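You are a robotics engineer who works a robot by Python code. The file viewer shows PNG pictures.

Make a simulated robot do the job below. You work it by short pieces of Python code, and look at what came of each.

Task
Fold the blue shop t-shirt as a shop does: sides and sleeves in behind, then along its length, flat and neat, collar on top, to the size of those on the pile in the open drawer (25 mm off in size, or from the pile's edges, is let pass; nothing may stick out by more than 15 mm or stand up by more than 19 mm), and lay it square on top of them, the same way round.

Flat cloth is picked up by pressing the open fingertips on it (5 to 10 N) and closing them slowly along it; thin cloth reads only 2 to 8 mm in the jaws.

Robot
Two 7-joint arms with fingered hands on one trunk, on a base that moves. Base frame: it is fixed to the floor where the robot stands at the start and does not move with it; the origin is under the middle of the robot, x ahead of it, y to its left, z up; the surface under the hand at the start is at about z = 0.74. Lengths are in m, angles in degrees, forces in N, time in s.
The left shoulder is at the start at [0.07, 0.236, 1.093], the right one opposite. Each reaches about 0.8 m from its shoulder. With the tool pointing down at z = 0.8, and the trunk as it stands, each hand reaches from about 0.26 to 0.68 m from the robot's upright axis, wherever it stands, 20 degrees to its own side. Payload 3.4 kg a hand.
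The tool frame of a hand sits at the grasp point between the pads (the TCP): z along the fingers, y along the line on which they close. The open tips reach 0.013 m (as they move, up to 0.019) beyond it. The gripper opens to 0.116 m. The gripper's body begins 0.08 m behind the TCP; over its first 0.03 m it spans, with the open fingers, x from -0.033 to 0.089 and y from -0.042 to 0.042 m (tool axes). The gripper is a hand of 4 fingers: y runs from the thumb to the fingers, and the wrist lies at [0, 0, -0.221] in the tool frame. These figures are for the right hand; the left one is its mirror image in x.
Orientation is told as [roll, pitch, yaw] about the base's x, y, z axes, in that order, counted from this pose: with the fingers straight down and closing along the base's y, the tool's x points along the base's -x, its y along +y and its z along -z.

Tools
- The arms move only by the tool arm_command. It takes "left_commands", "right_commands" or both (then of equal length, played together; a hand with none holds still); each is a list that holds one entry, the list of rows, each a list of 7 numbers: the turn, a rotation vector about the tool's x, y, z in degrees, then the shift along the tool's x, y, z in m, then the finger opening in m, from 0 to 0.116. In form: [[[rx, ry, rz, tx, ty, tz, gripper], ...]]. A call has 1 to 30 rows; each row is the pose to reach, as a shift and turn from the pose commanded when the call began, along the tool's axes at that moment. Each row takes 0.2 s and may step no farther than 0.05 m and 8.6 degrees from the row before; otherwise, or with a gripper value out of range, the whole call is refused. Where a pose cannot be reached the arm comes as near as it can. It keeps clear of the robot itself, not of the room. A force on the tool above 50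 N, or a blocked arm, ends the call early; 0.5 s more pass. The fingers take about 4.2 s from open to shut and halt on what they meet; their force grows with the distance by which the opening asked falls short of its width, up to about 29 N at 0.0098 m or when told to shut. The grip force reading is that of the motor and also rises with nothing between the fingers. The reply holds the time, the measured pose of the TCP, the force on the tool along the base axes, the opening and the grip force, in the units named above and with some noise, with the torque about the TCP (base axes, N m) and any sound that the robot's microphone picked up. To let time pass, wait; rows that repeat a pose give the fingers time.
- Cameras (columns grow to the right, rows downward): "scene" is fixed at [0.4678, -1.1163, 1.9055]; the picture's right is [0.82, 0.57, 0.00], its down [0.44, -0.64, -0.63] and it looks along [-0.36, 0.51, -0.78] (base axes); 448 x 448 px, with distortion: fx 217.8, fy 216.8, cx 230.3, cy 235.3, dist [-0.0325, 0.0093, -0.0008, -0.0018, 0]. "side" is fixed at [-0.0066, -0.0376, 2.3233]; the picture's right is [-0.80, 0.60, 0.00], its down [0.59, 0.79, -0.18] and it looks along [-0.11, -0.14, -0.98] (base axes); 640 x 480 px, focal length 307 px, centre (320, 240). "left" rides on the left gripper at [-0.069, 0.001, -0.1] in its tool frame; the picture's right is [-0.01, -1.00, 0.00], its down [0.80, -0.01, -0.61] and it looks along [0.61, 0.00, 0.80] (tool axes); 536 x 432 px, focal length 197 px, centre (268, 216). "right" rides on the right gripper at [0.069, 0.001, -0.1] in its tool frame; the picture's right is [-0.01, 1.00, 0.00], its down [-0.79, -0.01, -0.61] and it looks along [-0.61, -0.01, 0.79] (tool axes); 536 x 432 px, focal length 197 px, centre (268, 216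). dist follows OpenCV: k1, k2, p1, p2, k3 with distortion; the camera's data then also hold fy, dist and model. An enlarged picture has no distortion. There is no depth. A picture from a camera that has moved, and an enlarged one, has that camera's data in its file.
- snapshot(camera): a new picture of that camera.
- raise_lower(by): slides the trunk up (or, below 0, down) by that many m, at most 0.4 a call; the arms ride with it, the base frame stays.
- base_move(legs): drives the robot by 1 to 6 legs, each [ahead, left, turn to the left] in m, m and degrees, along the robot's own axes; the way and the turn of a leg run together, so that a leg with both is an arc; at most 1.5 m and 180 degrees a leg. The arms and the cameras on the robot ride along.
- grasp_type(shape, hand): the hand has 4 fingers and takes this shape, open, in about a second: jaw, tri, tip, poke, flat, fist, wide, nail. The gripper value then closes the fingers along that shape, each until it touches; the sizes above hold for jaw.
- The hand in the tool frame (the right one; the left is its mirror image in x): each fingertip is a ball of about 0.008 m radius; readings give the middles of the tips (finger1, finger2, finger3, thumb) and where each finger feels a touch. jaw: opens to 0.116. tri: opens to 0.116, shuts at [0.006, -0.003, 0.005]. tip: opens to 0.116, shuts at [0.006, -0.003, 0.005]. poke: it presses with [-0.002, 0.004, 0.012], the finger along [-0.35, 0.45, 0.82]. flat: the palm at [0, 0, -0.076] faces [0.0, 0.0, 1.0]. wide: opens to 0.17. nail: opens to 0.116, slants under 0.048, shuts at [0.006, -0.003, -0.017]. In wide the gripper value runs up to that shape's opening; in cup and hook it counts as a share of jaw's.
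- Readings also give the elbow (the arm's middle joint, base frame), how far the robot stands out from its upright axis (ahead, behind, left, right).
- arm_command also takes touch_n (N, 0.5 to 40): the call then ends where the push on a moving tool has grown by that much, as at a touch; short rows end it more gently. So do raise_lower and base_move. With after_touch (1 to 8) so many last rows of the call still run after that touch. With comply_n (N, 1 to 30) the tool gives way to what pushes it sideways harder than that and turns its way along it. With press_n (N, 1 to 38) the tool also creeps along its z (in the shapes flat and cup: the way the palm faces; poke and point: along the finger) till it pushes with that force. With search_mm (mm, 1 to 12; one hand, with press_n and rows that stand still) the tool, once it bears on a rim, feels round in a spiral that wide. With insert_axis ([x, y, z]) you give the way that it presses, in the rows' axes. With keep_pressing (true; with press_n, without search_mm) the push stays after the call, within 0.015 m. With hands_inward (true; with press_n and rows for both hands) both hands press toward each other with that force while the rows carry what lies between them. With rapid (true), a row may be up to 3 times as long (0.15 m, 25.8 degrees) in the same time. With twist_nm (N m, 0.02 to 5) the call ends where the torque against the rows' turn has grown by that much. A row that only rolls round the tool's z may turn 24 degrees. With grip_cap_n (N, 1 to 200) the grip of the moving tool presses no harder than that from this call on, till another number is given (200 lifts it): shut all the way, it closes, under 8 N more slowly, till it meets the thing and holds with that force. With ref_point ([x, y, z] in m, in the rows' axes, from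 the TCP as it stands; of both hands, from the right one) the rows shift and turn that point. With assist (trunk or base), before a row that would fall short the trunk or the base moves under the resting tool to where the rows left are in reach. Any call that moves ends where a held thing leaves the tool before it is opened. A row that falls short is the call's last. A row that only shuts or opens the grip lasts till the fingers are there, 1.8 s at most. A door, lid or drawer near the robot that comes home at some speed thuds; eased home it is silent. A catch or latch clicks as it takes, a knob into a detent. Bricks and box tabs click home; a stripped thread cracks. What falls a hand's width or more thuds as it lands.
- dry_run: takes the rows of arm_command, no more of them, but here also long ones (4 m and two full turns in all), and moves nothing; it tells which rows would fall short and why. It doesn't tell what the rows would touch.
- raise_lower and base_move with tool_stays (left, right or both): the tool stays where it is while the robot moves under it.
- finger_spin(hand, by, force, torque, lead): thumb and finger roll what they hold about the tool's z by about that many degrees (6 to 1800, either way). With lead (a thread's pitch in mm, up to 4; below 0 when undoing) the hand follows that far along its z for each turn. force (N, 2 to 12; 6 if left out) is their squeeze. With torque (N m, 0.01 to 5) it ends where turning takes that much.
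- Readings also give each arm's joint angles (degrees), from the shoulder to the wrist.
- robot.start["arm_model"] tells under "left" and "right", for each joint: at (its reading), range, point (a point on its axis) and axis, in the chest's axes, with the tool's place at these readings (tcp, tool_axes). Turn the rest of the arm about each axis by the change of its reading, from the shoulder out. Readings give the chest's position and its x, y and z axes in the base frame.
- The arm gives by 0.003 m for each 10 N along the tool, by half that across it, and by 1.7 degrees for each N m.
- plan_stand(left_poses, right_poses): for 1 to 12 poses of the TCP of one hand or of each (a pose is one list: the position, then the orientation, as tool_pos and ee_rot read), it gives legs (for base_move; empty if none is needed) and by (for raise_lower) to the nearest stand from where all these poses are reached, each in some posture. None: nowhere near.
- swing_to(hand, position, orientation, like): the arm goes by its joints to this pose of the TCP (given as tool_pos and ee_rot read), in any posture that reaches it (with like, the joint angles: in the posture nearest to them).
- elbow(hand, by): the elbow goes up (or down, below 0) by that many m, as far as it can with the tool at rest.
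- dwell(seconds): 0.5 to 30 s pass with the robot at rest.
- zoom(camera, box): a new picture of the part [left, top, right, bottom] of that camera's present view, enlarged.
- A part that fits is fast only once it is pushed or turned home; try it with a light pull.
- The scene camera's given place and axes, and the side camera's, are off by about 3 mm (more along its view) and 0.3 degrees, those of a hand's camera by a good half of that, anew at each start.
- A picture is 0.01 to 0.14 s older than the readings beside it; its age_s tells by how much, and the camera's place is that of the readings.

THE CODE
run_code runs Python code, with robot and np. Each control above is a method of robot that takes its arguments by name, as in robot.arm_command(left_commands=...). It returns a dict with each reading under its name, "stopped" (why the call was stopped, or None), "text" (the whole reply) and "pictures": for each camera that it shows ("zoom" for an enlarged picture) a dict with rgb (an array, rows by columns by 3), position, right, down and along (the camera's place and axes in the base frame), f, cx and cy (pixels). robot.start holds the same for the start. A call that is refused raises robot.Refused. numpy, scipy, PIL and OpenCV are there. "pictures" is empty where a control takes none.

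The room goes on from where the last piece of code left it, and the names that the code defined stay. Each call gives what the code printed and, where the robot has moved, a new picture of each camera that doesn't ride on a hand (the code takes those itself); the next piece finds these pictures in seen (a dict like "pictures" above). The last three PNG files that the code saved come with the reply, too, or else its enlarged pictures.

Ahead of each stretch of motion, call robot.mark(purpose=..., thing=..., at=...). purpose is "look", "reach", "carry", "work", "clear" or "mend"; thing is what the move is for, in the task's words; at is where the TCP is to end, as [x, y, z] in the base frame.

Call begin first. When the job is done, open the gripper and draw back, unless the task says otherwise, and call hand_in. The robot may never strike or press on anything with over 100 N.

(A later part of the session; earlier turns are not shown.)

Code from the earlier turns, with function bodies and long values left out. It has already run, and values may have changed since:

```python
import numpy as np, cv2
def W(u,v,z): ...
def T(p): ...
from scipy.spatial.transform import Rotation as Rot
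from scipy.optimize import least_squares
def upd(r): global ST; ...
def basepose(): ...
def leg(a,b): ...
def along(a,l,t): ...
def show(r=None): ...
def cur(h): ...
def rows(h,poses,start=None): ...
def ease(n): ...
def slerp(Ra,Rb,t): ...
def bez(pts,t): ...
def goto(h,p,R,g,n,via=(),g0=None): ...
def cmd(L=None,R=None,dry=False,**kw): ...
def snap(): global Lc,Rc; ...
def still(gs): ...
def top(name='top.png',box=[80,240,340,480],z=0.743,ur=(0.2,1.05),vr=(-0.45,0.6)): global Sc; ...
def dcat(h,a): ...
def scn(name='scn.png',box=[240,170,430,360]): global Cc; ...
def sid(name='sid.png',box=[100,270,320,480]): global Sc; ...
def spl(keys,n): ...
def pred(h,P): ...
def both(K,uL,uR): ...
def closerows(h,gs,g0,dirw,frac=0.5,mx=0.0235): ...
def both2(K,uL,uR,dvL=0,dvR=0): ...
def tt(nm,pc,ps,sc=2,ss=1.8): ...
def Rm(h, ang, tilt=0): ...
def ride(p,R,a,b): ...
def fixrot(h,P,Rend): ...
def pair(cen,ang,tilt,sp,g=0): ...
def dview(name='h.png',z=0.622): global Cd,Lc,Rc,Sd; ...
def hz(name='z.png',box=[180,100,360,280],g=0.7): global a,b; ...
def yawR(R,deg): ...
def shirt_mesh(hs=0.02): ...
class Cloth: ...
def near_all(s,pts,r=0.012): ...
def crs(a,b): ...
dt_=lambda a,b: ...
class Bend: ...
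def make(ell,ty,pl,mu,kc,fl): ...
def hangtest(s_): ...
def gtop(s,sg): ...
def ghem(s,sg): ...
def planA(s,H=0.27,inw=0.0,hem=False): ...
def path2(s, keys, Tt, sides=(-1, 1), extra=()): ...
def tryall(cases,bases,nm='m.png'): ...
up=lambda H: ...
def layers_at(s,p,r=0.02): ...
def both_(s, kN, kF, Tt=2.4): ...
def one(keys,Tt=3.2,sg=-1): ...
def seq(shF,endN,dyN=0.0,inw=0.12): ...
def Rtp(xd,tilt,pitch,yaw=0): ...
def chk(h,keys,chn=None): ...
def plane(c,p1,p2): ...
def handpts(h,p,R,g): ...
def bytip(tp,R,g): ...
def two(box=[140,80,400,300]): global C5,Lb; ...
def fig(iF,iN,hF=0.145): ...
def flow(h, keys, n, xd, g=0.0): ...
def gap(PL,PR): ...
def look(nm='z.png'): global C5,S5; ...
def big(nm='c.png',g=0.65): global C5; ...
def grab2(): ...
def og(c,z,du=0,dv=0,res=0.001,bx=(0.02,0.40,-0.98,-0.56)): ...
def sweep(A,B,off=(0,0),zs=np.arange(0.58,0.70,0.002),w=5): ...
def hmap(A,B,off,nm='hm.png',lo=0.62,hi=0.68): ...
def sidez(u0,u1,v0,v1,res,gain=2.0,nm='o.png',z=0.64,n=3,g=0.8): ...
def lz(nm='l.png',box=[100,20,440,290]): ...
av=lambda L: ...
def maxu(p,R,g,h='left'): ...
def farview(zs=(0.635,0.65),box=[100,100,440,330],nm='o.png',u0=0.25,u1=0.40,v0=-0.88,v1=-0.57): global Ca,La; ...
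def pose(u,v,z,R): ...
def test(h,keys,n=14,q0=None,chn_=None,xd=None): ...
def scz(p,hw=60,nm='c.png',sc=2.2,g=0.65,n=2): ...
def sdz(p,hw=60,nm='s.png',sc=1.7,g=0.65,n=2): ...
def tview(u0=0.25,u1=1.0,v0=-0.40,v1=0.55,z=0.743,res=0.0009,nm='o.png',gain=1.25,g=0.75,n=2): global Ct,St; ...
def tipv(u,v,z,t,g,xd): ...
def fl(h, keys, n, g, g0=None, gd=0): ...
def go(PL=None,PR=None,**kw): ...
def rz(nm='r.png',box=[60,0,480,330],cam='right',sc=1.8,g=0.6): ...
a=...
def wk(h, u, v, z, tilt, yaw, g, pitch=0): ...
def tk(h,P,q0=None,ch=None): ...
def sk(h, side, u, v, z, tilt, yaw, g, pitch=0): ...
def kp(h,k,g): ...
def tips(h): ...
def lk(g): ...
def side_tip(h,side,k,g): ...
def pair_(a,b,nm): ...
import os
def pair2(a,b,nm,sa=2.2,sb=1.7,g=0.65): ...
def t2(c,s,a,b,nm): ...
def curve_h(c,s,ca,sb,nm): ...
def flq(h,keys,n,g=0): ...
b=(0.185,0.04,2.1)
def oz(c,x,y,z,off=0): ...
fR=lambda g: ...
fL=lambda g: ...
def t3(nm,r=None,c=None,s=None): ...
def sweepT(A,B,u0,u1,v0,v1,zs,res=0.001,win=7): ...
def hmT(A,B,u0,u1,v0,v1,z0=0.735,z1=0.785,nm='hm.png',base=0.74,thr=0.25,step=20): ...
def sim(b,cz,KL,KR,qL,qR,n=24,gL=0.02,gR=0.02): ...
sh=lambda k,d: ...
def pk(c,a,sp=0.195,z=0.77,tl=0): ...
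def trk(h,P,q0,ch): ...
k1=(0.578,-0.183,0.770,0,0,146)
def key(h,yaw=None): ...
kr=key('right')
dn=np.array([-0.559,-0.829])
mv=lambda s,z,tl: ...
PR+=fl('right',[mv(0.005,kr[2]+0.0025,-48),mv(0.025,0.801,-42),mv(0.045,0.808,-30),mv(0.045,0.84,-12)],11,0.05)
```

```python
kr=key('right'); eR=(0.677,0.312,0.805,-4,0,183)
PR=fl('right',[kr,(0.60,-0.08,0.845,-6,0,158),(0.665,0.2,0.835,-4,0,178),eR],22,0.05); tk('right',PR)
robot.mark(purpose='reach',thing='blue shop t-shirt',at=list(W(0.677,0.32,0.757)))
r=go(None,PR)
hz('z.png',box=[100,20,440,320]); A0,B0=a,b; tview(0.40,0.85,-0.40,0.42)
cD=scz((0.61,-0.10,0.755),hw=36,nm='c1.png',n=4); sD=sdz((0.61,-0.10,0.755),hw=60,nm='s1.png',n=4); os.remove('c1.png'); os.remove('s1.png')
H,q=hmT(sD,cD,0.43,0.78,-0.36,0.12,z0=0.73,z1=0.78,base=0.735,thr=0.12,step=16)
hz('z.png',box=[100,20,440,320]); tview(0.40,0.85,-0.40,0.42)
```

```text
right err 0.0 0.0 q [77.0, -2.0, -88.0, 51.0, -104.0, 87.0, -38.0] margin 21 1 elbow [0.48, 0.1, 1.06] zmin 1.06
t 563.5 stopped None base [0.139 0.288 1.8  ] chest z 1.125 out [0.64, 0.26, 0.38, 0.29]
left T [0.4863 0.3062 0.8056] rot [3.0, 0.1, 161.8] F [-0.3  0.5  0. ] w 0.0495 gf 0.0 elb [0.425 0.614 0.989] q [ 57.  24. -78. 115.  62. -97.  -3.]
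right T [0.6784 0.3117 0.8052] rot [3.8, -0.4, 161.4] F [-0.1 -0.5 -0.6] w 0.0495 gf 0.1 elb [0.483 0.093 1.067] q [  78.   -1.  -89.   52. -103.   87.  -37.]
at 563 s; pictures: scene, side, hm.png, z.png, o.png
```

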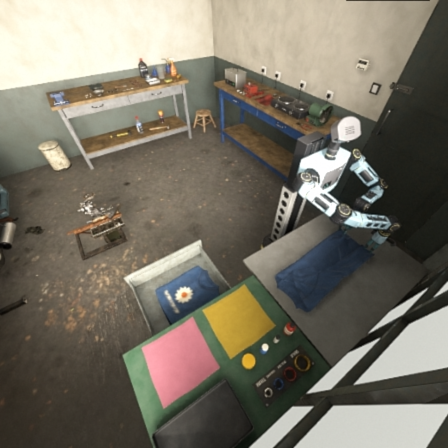

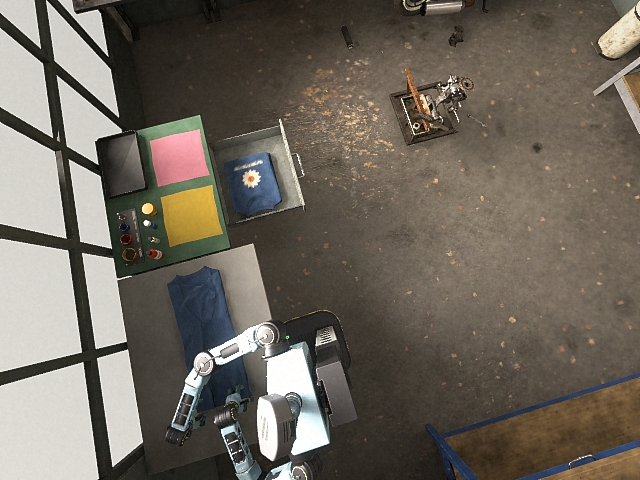

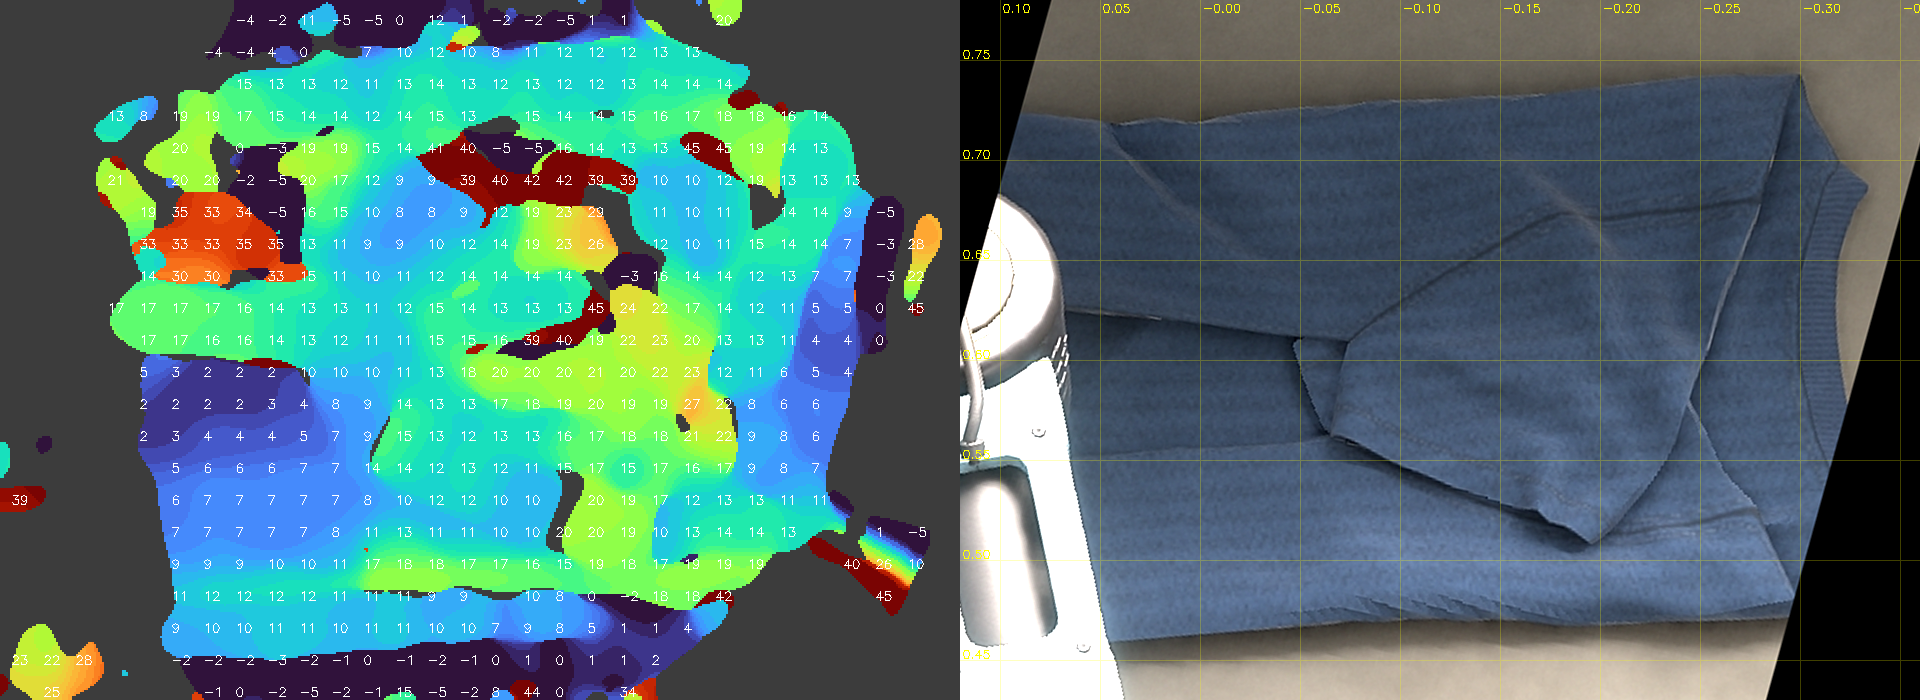

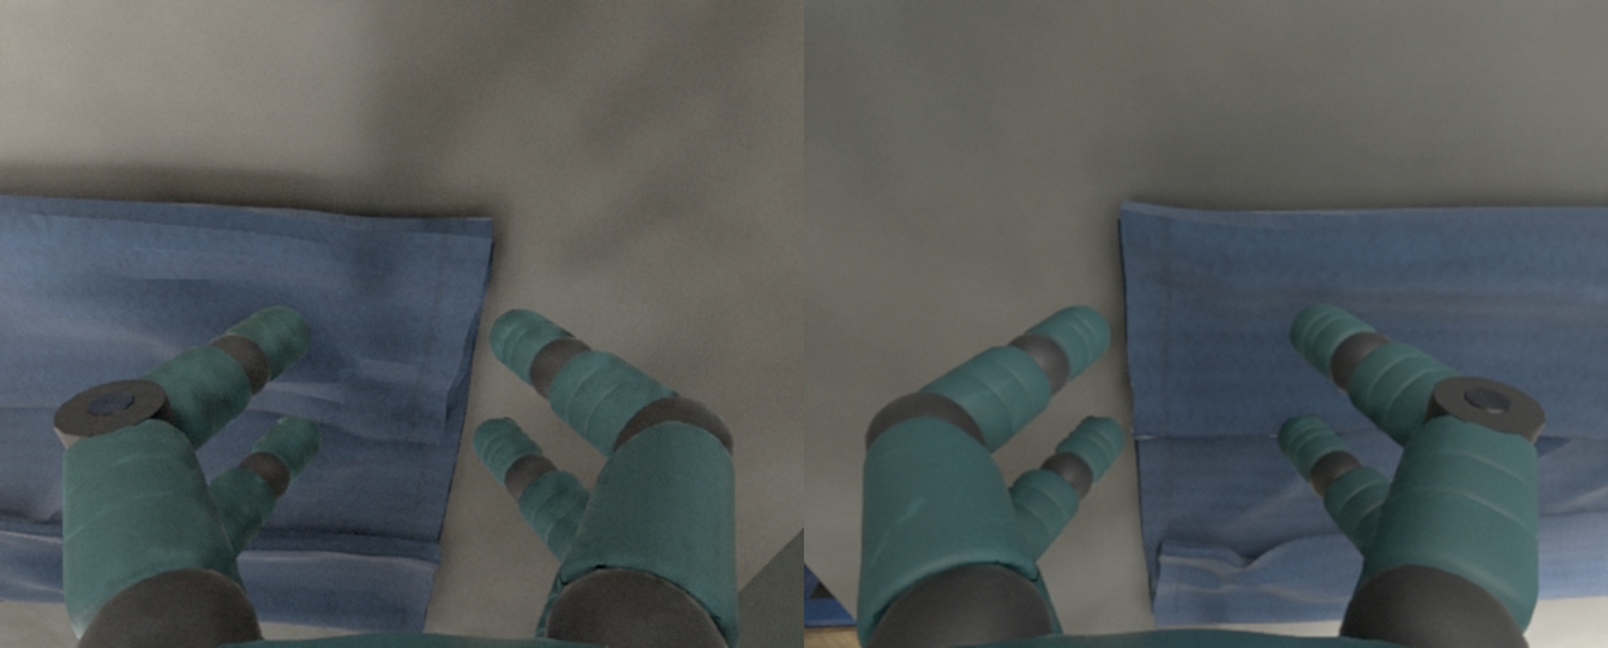

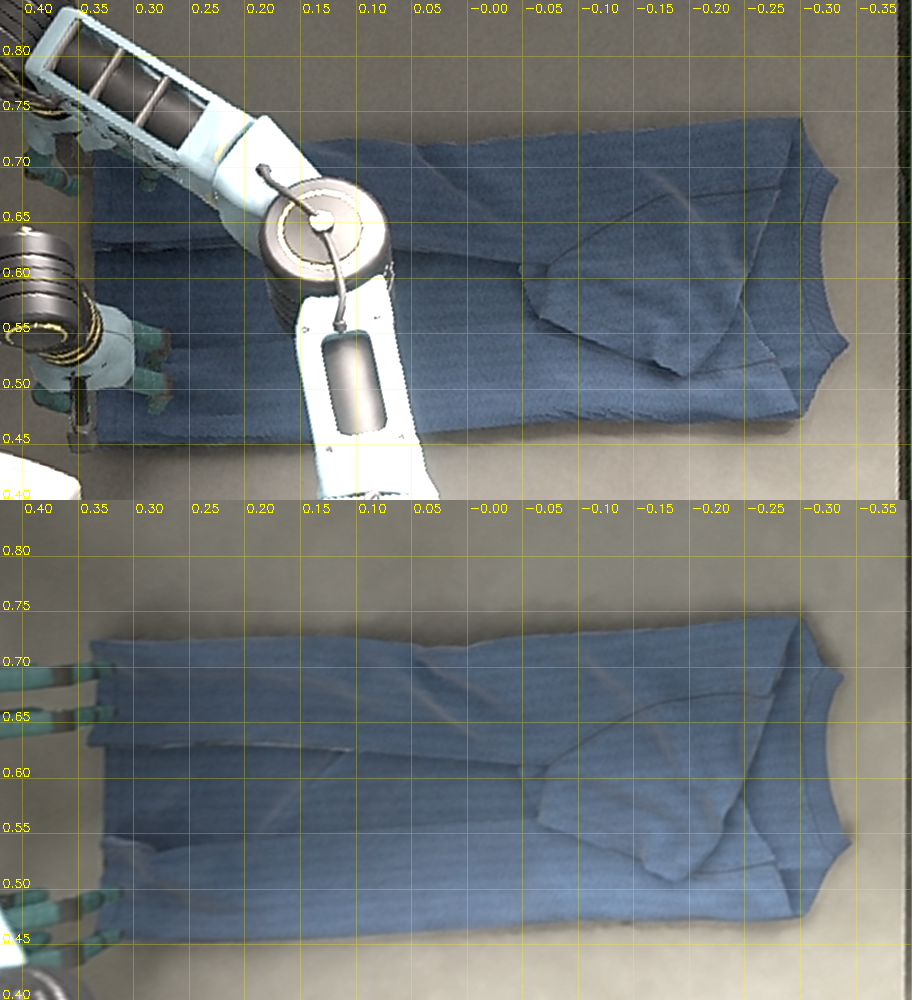

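```python
eL_=[oz(A0,x,y,0.746) for x,y in ((492,220),(482,300),(468,400),(455,470))]; eR_=[oz(B0,x,y,0.746,804) for x,y in ((1120,208),(1126,300),(1133,400),(1137,470))]
print(eL_,eR_, oz(A0,330,210,0.746),oz(B0,1290,210,0.746,804))
```

```text
[[0.4496, 0.3331], [0.4778, 0.3348], [0.5242, 0.337], [0.5677, 0.3375]] [[0.717, 0.3366], [0.685, 0.3368], [0.6385, 0.3369], [0.5951, 0.3375]] [0.4505, 0.2772] [0.7179, 0.2782]
at 563 s; pictures: none, as the robot has not moved
```

```python
fL=lambda g,t=5,z=0.7555:sk('left',-1,0.488,0.280,z,t,2,g)
fR=lambda g,t=5,z=0.7555:sk('right',1,0.681,0.282,z,-t,180,g)
PL=fl('left',[key('left'),fL(0.051)],7,0.051); PR=fl('right',[key('right'),fR(0.051)],7,0.051)
r=go(PL,PR)
hz('z0.png',box=[140,80,400,320])
robot.mark(purpose='work',thing='blue shop t-shirt',at=list(W(*fR(0.015)[:3])))
gs=[0.051]*3+[0.047,0.043,0.039,0.035,0.031,0.027,0.023,0.018,0.0,0.0]; ge=[0.051]*3+[0.046,0.041,0.036,0.030,0.025,0.020,0.017,0.016,0.016,0.016]
tl=[5+5*(0.051-e)/0.035 for e in ge]
PL=[kp('left',fL(e,t),g) for g,e,t in zip(gs,ge,tl)]; PR=[kp('right',fR(e,t),g) for g,e,t in zip(gs,ge,tl)]
r=go(PL,PR,press_n=7)
hz('z.png',box=[140,80,400,320]); scz((0.58,0.29,0.76),hw=28,nm='c1.png');
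```

```text
t 565.3 stopped None base [0.139 0.288 1.8  ] chest z 1.125 out [0.64, 0.26, 0.4, 0.29]
left T [0.4868 0.314  0.758 ] rot [4.9, 0.1, 161.0] F [0.1 0.8 0.6] w 0.0508 gf 0.0 elb [0.408 0.628 0.974] q [ 53.  27. -81. 113.  57. -89.  -7.]
right T [0.6808 0.3155 0.7574] rot [5.2, 0.1, 158.9] F [-0.3 -1.   0.9] w 0.0505 gf 0.0 elb [0.473 0.12  1.048] q [  73.   -7.  -92.   42. -105.   82.  -38.]
t 569.1 stopped None base [0.139 0.288 1.8  ] chest z 1.1251 out [0.64, 0.26, 0.4, 0.29]
left T [0.4873 0.2965 0.7544] rot [10.1, 0.0, 160.6] F [-0.5  1.4  6.9] w 0.0175 gf 29.3 elb [0.403 0.628 0.968] q [ 51.  27. -80. 112.  56. -84.  -9.]
right T [0.6808 0.2984 0.753 ] rot [9.9, 0.2, 158.6] F [1.9 1.1 7.1] w 0.0178 gf 28.7 elb [0.471 0.126 1.047] q [  73.   -8.  -94.   40. -106.   84.  -38.]
at 569 s; pictures: scene, side, z0.png, z.png, c1.png
```

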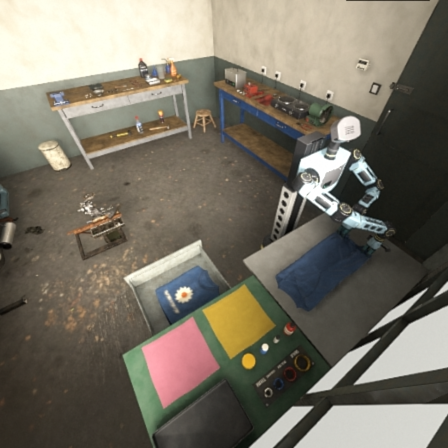

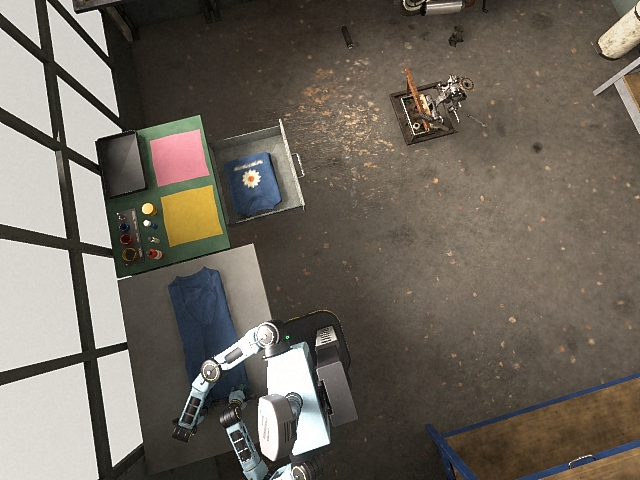

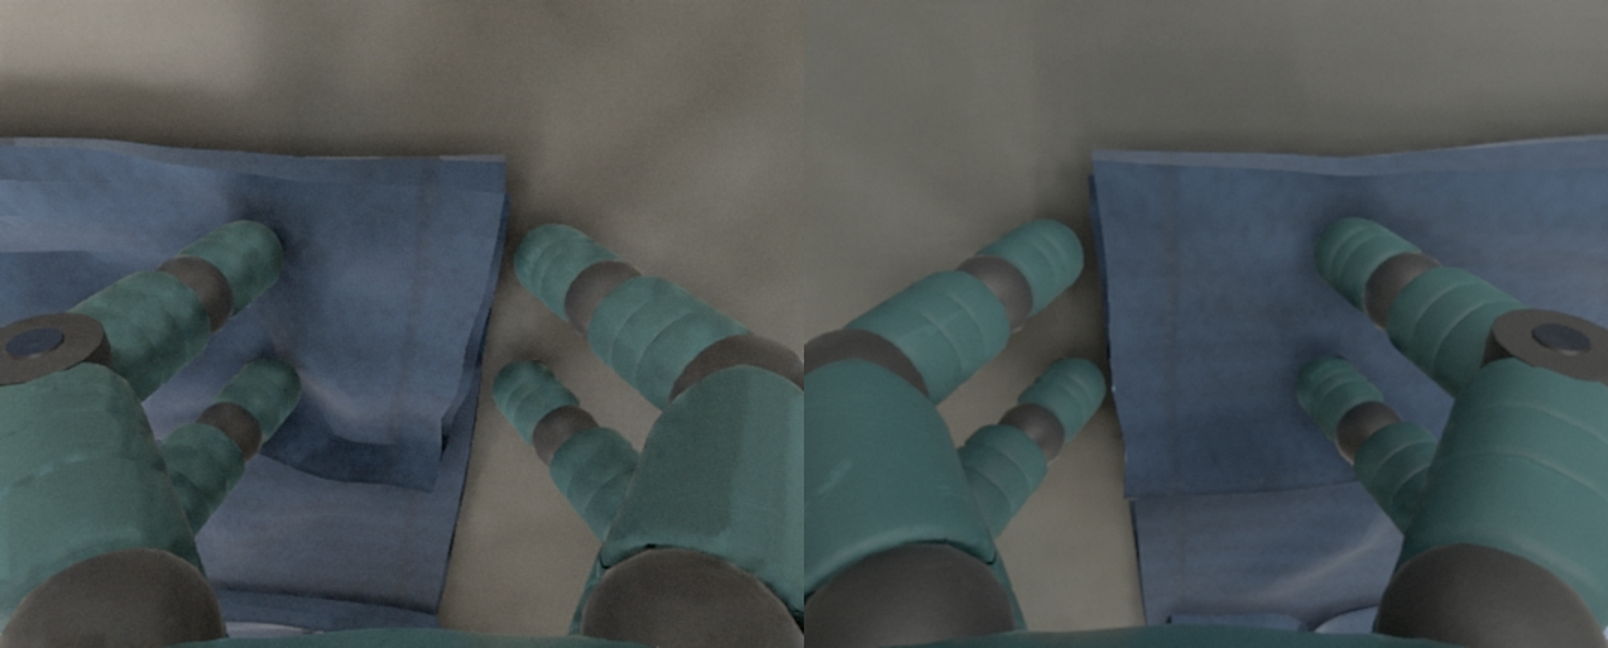

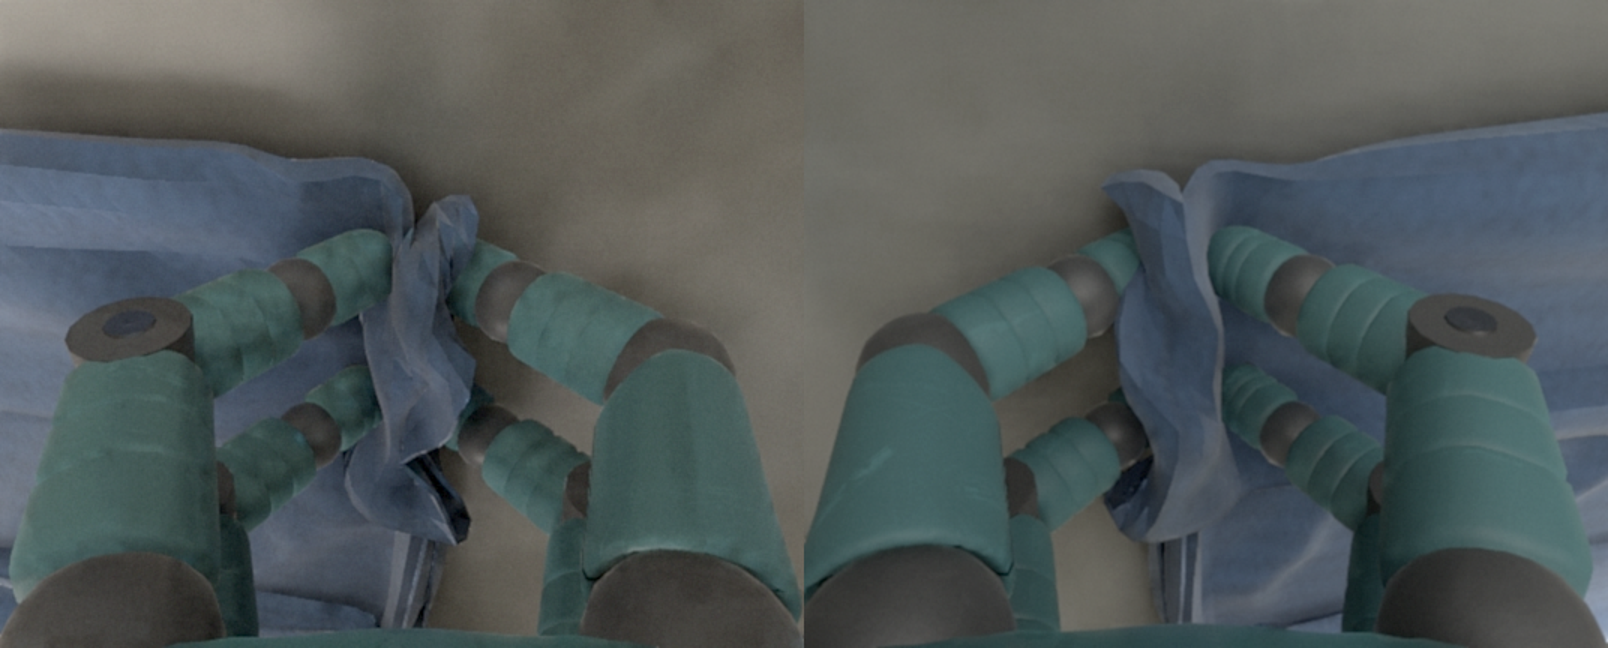

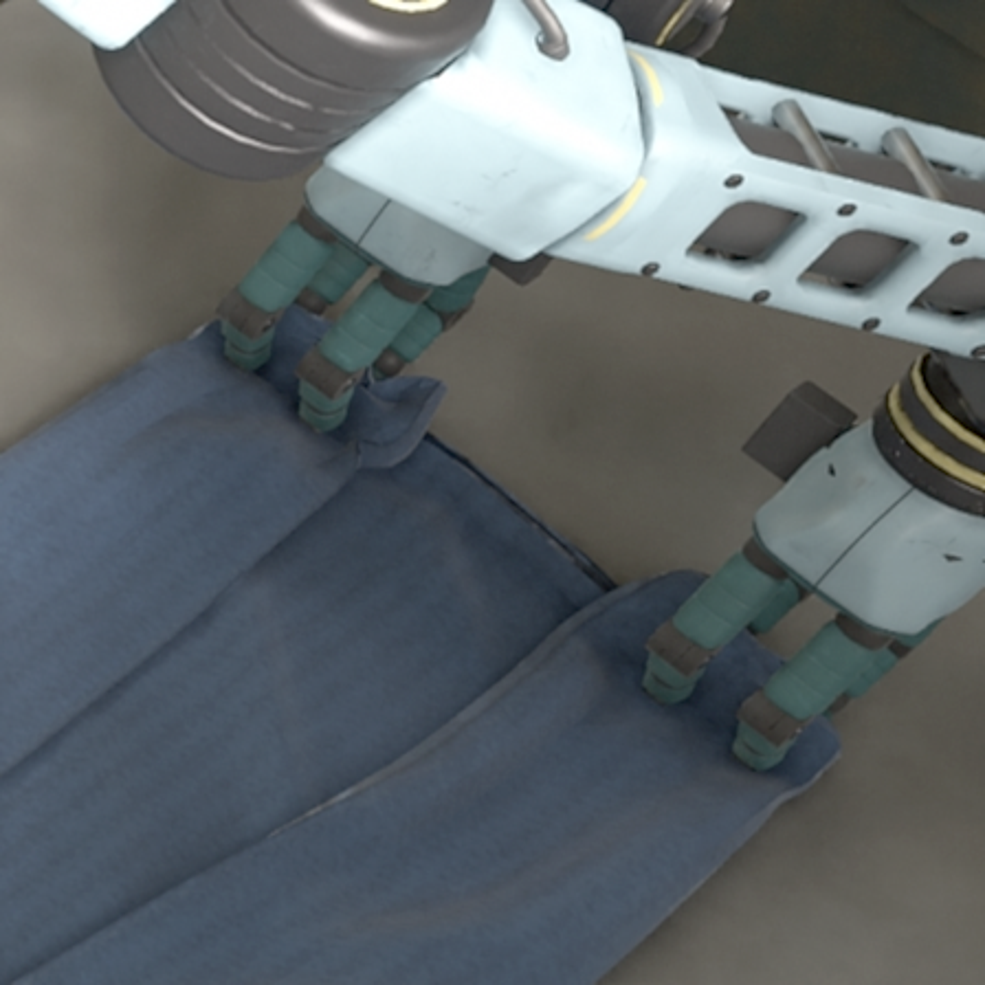

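```python
kl=key('left'); kr=key('right')
robot.mark(purpose='work',thing='blue shop t-shirt',at=list(W(0.70,-0.262,0.785)))
def hk(c,v,z,t,sp=0.194,yaw=1): 
    dv=np.sin(np.radians(yaw))*sp/2
    return (c-sp/2,v-dv,z,t,0,yaw+1),(c+sp/2,v+dv,z,-t,0,yaw+179)
ks=[(kl,kr),hk(0.585,0.297,0.788,10),hk(0.587,0.275,0.852,8),hk(0.591,0.216,0.922,2)]
PL=fl('left',[k[0] for k in ks],18,0); PR=fl('right',[k[1] for k in ks],18,0); tk('left',PL); tk('right',PR)
r=go(PL,PR)
hz('z.png',box=[60,0,480,340]); scz((0.60,0.05,0.80),hw=62,nm='c1.png');
```

```text
left err 0.0 0.0 q [71.0, 1.0, -71.0, 98.0, 73.0, -108.0, 2.0] margin 7 5 elbow [0.47, 0.51, 1.05] zmin 0.97
right err 0.0 0.0 q [87.0, 19.0, -82.0, 71.0, -96.0, 97.0, -37.0] margin 15 1 elbow [0.49, -0.0, 1.12] zmin 1.05
t 574.2 stopped None base [0.139 0.288 1.8  ] chest z 1.124 out [0.64, 0.26, 0.3, 0.37]
left T [0.494  0.2132 0.9194] rot [2.2, -0.1, 160.6] F [ 0.1  0.6 -0.6] w 0.0162 gf 29.1 elb [0.475 0.52  1.081] q [  80.    4.  -78.  100.   81. -100.    4.]
right T [0.6887 0.2173 0.9198] rot [2.1, -0.4, 158.8] F [ 0.3 -0.8 -0.2] w 0.0175 gf 28.6 elb [ 0.487 -0.003  1.115] q [ 87.  19. -82.  72. -96.  98. -36.]
at 574 s; pictures: scene, side, z.png, c1.png
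```

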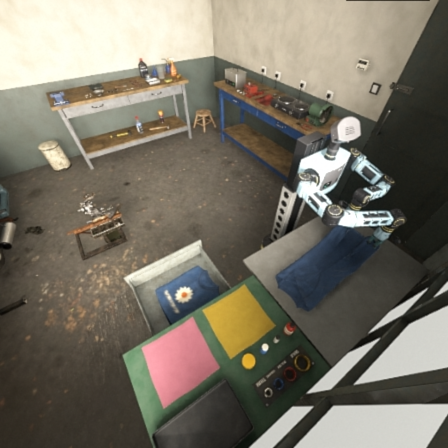

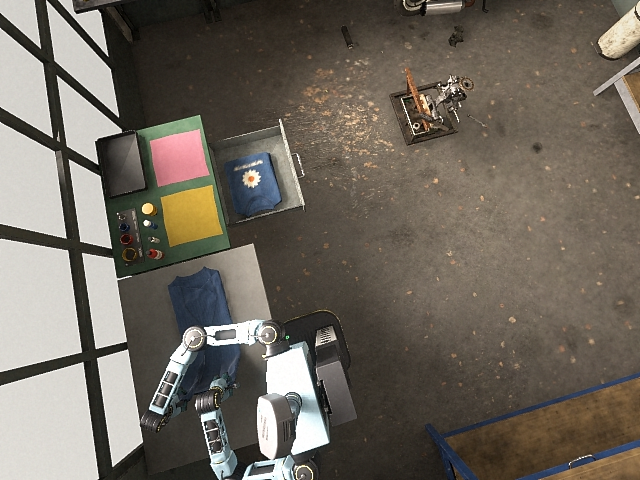

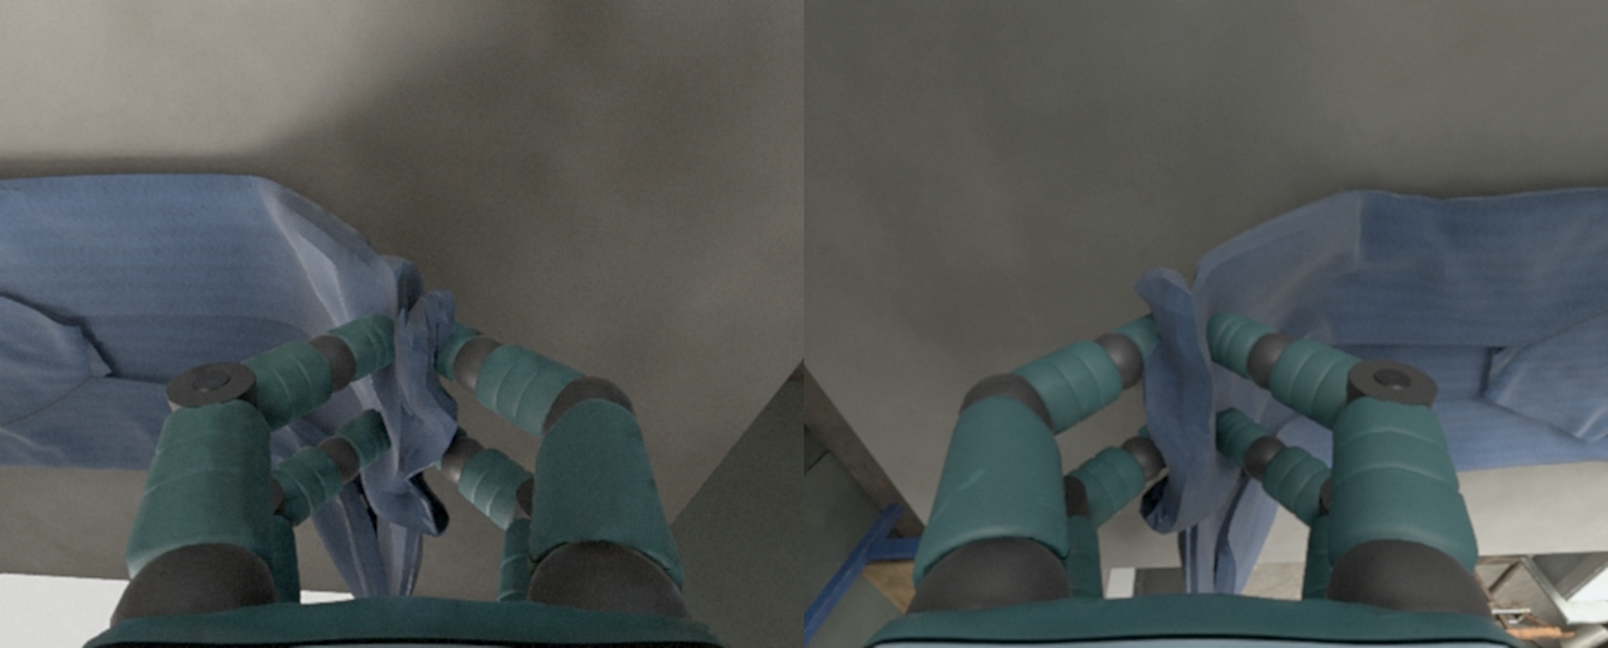

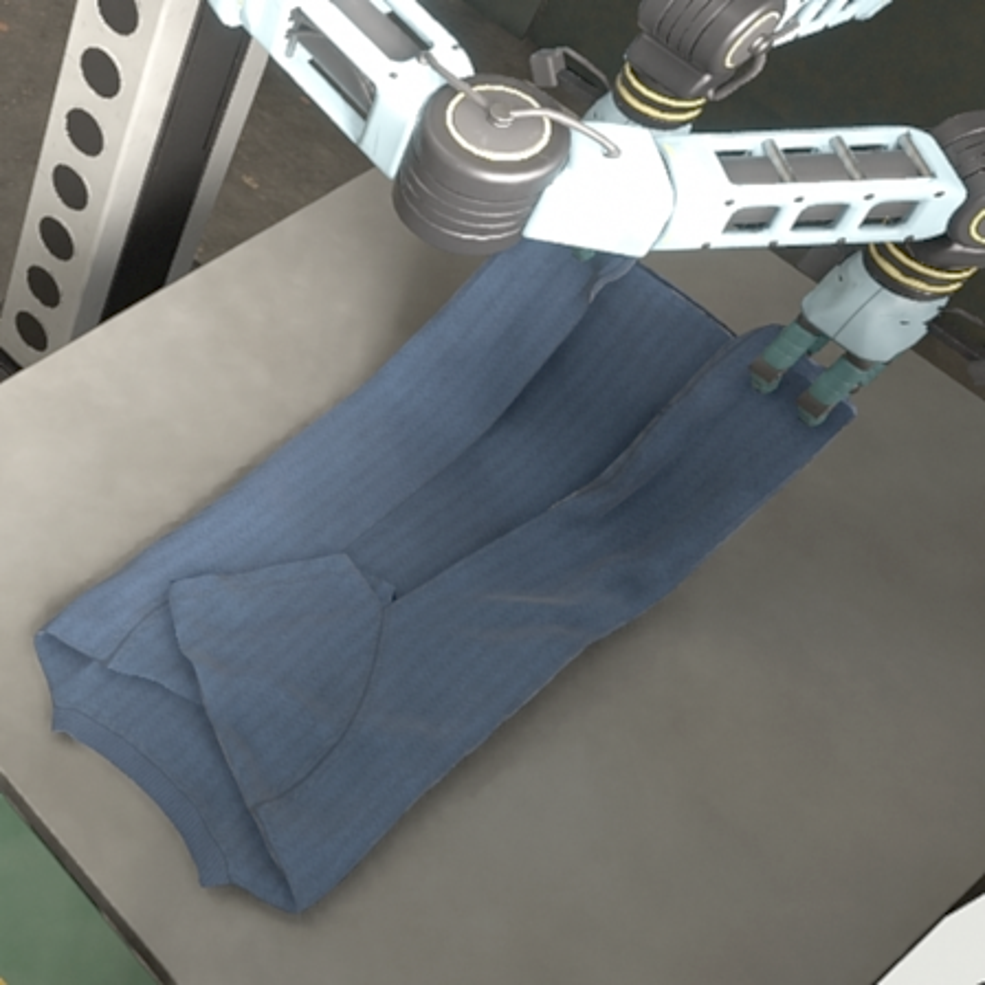

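```python
r=upd(robot.base_move(legs=[leg(basepose(),[0.148,-0.112,1.8])])); show()
hz('z.png',box=[60,0,480,340]); scz((0.60,-0.10,0.80),hw=52,nm='c1.png'); tview(0.40,0.85,-0.40,0.20)
```

```text
t 576.6 stopped None base [ 0.148 -0.112  1.7  ] chest z 1.124 out [0.64, 0.26, 0.29, 0.37]
left T [ 0.5031 -0.181   0.9187] rot [2.0, -0.1, 160.8] F [ 0.4  0.1 -0.6] w 0.0162 gf 28.1 elb [0.483 0.128 1.08 ] q [  80.    4.  -78.  100.   81. -100.    4.]
right T [ 0.6977 -0.1766  0.919 ] rot [1.8, -0.2, 159.0] F [ 0.  -1.2 -0.8] w 0.0175 gf 29.1 elb [ 0.497 -0.397  1.115] q [ 87.  19. -82.  72. -96.  97. -36.]
at 577 s; pictures: scene, side, z.png, c1.png, o.png
```

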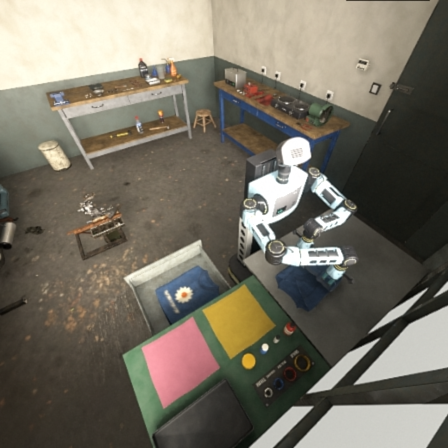

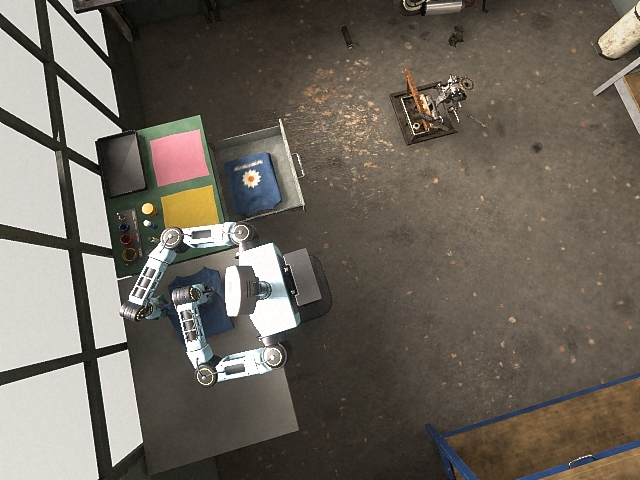

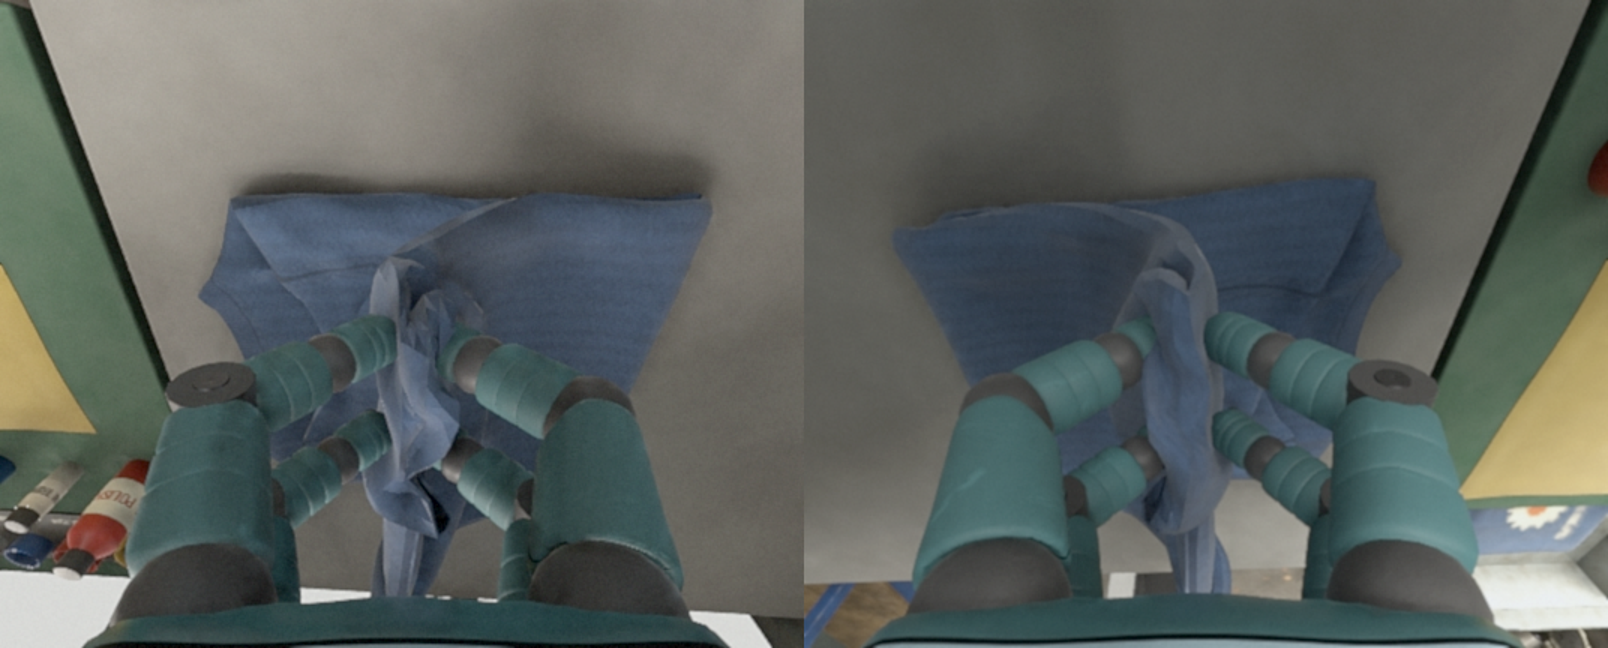

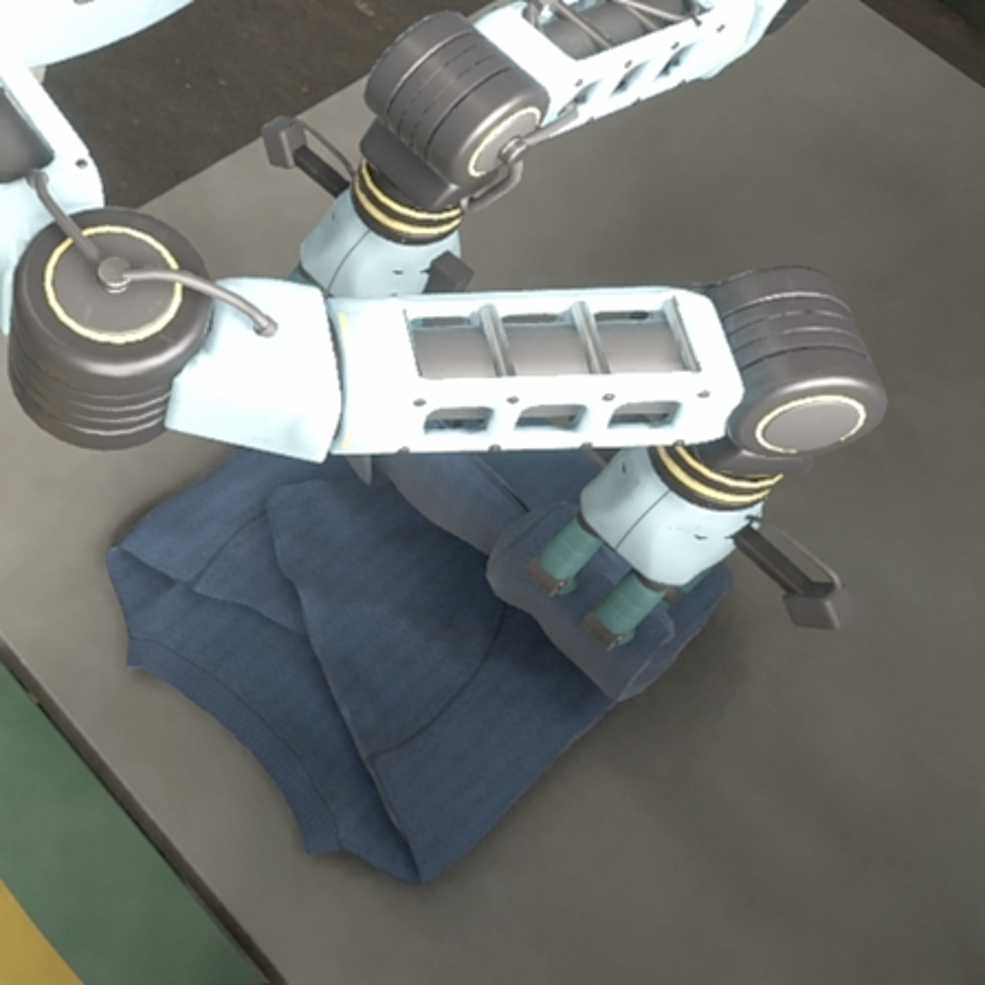

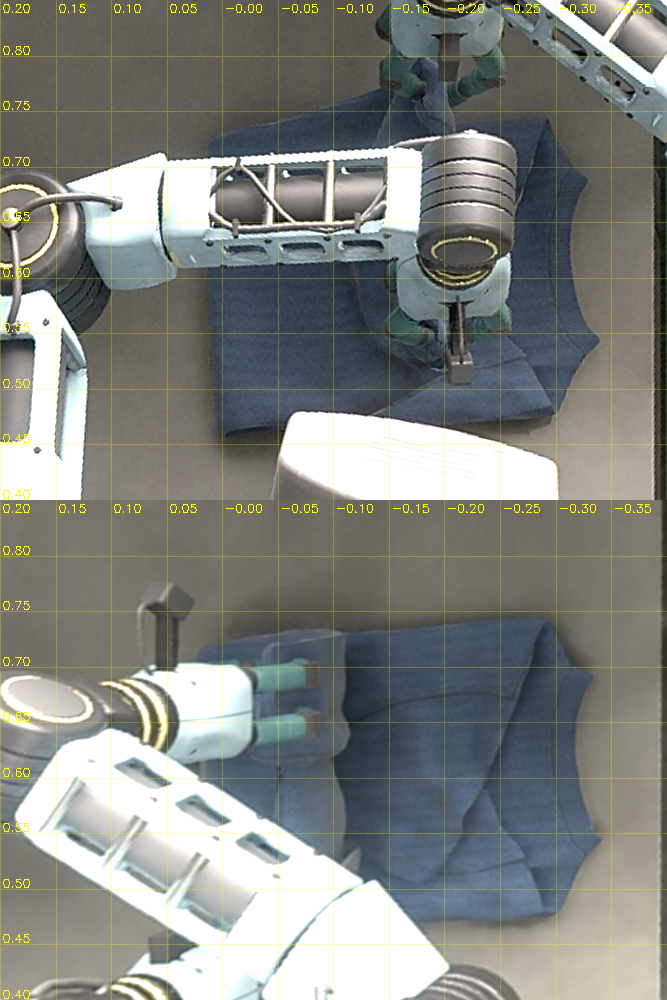

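```python
kl=key('left'); kr=key('right')
ks=[(kl,kr),hk(0.604,-0.209,0.872,-3,yaw=2),hk(0.607,-0.233,0.822,-9,yaw=2),hk(0.608,-0.244,0.787,-14,yaw=2)]
PL=fl('left',[k[0] for k in ks],14,0); PR=fl('right',[k[1] for k in ks],14,0); tk('left',PL); tk('right',PR)
r=go(PL,PR)
hz('z.png',box=[60,0,480,340]); scz((0.60,-0.14,0.77),hw=46,nm='c1.png'); tview(0.40,0.85,-0.40,0.20)
```

```text
left err 0.0012 1.6 q [67.0, -23.0, -90.0, 59.0, 66.0, -99.0, -6.0] margin 0 1 elbow [0.44, 0.0, 1.03] zmin 1.03
right err 0.0 0.0 q [70.0, 35.0, -81.0, 74.0, -94.0, 75.0, -52.0] margin 19 5 elbow [0.46, -0.47, 1.04] zmin 1.04
Traceback (most recent call last):
  File "code235", line 4, in <module>
    r=go(PL,PR)
  File "code176", line 15, in go
    assert tx.startswith('every row'),tx[:400]
           ~~~~~~~~~~~~~^^^^^^^^^^^^^
AssertionError: left hand would fall short: row 13, 14 (row 13: the arm would meet the robot's body; short by 0.006 m and 1.0 degrees; no clear posture reaches the last pose from here; it does with the base -0.071 m ahead and -0.071 to the left; it does with the tool turned by [-13.0, -6.0, -3.0] degrees about the base axes; with assist the robot looks for a place from which the rows are in reach)
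left fingertips
at 577 s; pictures: scene, side
```

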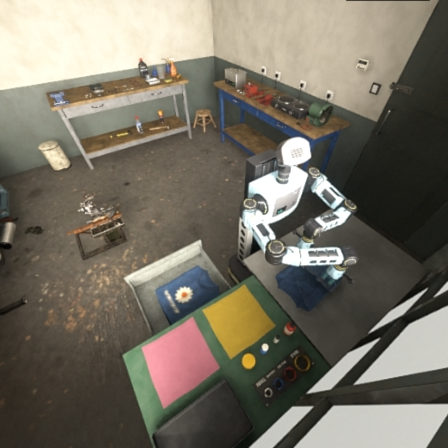

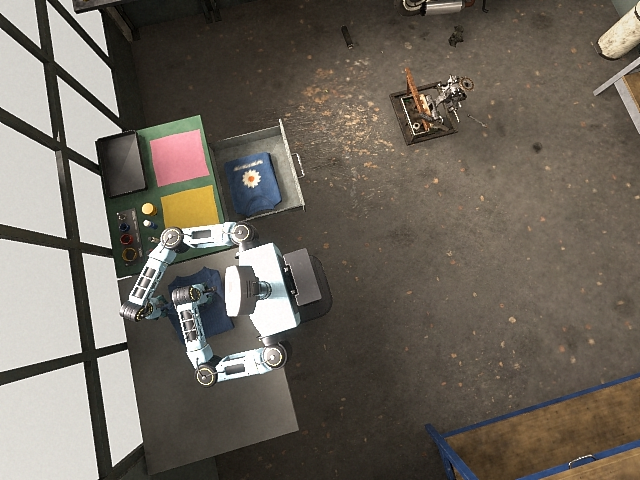

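```python
r=upd(robot.base_move(legs=[leg(basepose(),[0.115,-0.19,1.8])],tool_stays='both')); show()
kl=key('left'); kr=key('right')
ks=[(kl,kr),hk(0.604,-0.209,0.872,-3,yaw=2),hk(0.607,-0.233,0.822,-9,yaw=2),hk(0.608,-0.244,0.787,-14,yaw=2)]
PL=fl('left',[k[0] for k in ks],14,0); PR=fl('right',[k[1] for k in ks],14,0); tk('left',PL); tk('right',PR)
r=go(PL,PR)
hz('z.png',box=[60,0,480,340]); scz((0.60,-0.14,0.77),hw=46,nm='c1.png'); tview(0.40,0.85,-0.40,0.20)
```

```text
t 579.8 stopped None base [ 0.116 -0.189  2.2  ] chest z 1.124 out [0.68, 0.26, 0.36, 0.29]
left T [ 0.5018 -0.1781  0.9187] rot [2.2, 0.0, 160.9] F [-0.2  0.2 -0.4] w 0.0162 gf 29.3 elb [0.439 0.122 1.077] q [  78.   19.  -76.  107.   82. -101.   -4.]
right T [ 0.6964 -0.1742  0.9196] rot [2.0, -0.2, 159.1] F [ 0.2 -0.6 -0.3] w 0.0175 gf 28.8 elb [ 0.463 -0.367  1.125] q [ 90.  -4. -83.  41. -97.  95. -44.]
left err 0.0 0.0 q [72.0, -9.0, -93.0, 71.0, 72.0, -98.0, -7.0] margin 14 1 elbow [0.43, -0.01, 1.04] zmin 1.04
right err 0.0 0.0 q [72.0, 17.0, -81.0, 54.0, -95.0, 75.0, -54.0] margin 20 1 elbow [0.45, -0.46, 1.05] zmin 1.05
t 583.3 stopped None base [ 0.116 -0.189  2.2  ] chest z 1.124 out [0.68, 0.26, 0.3, 0.36]
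left T [ 0.5106 -0.2487  0.7866] rot [-14.0, 0.0, 161.8] F [ 0.7 -0.1  0.3] w 0.0158 gf 29.0 elb [ 0.432 -0.009  1.039] q [ 72.  -8. -93.  72.  71. -99.  -7.]
right T [ 0.7044 -0.2425  0.787 ] rot [-14.1, 0.2, 159.6] F [-0.1 -1.   1.3] w 0.0168 gf 29.2 elb [ 0.453 -0.467  1.046] q [ 72.  18. -81.  56. -95.  74. -53.]
at 583 s; pictures: scene, side, z.png, c1.png, o.png
```

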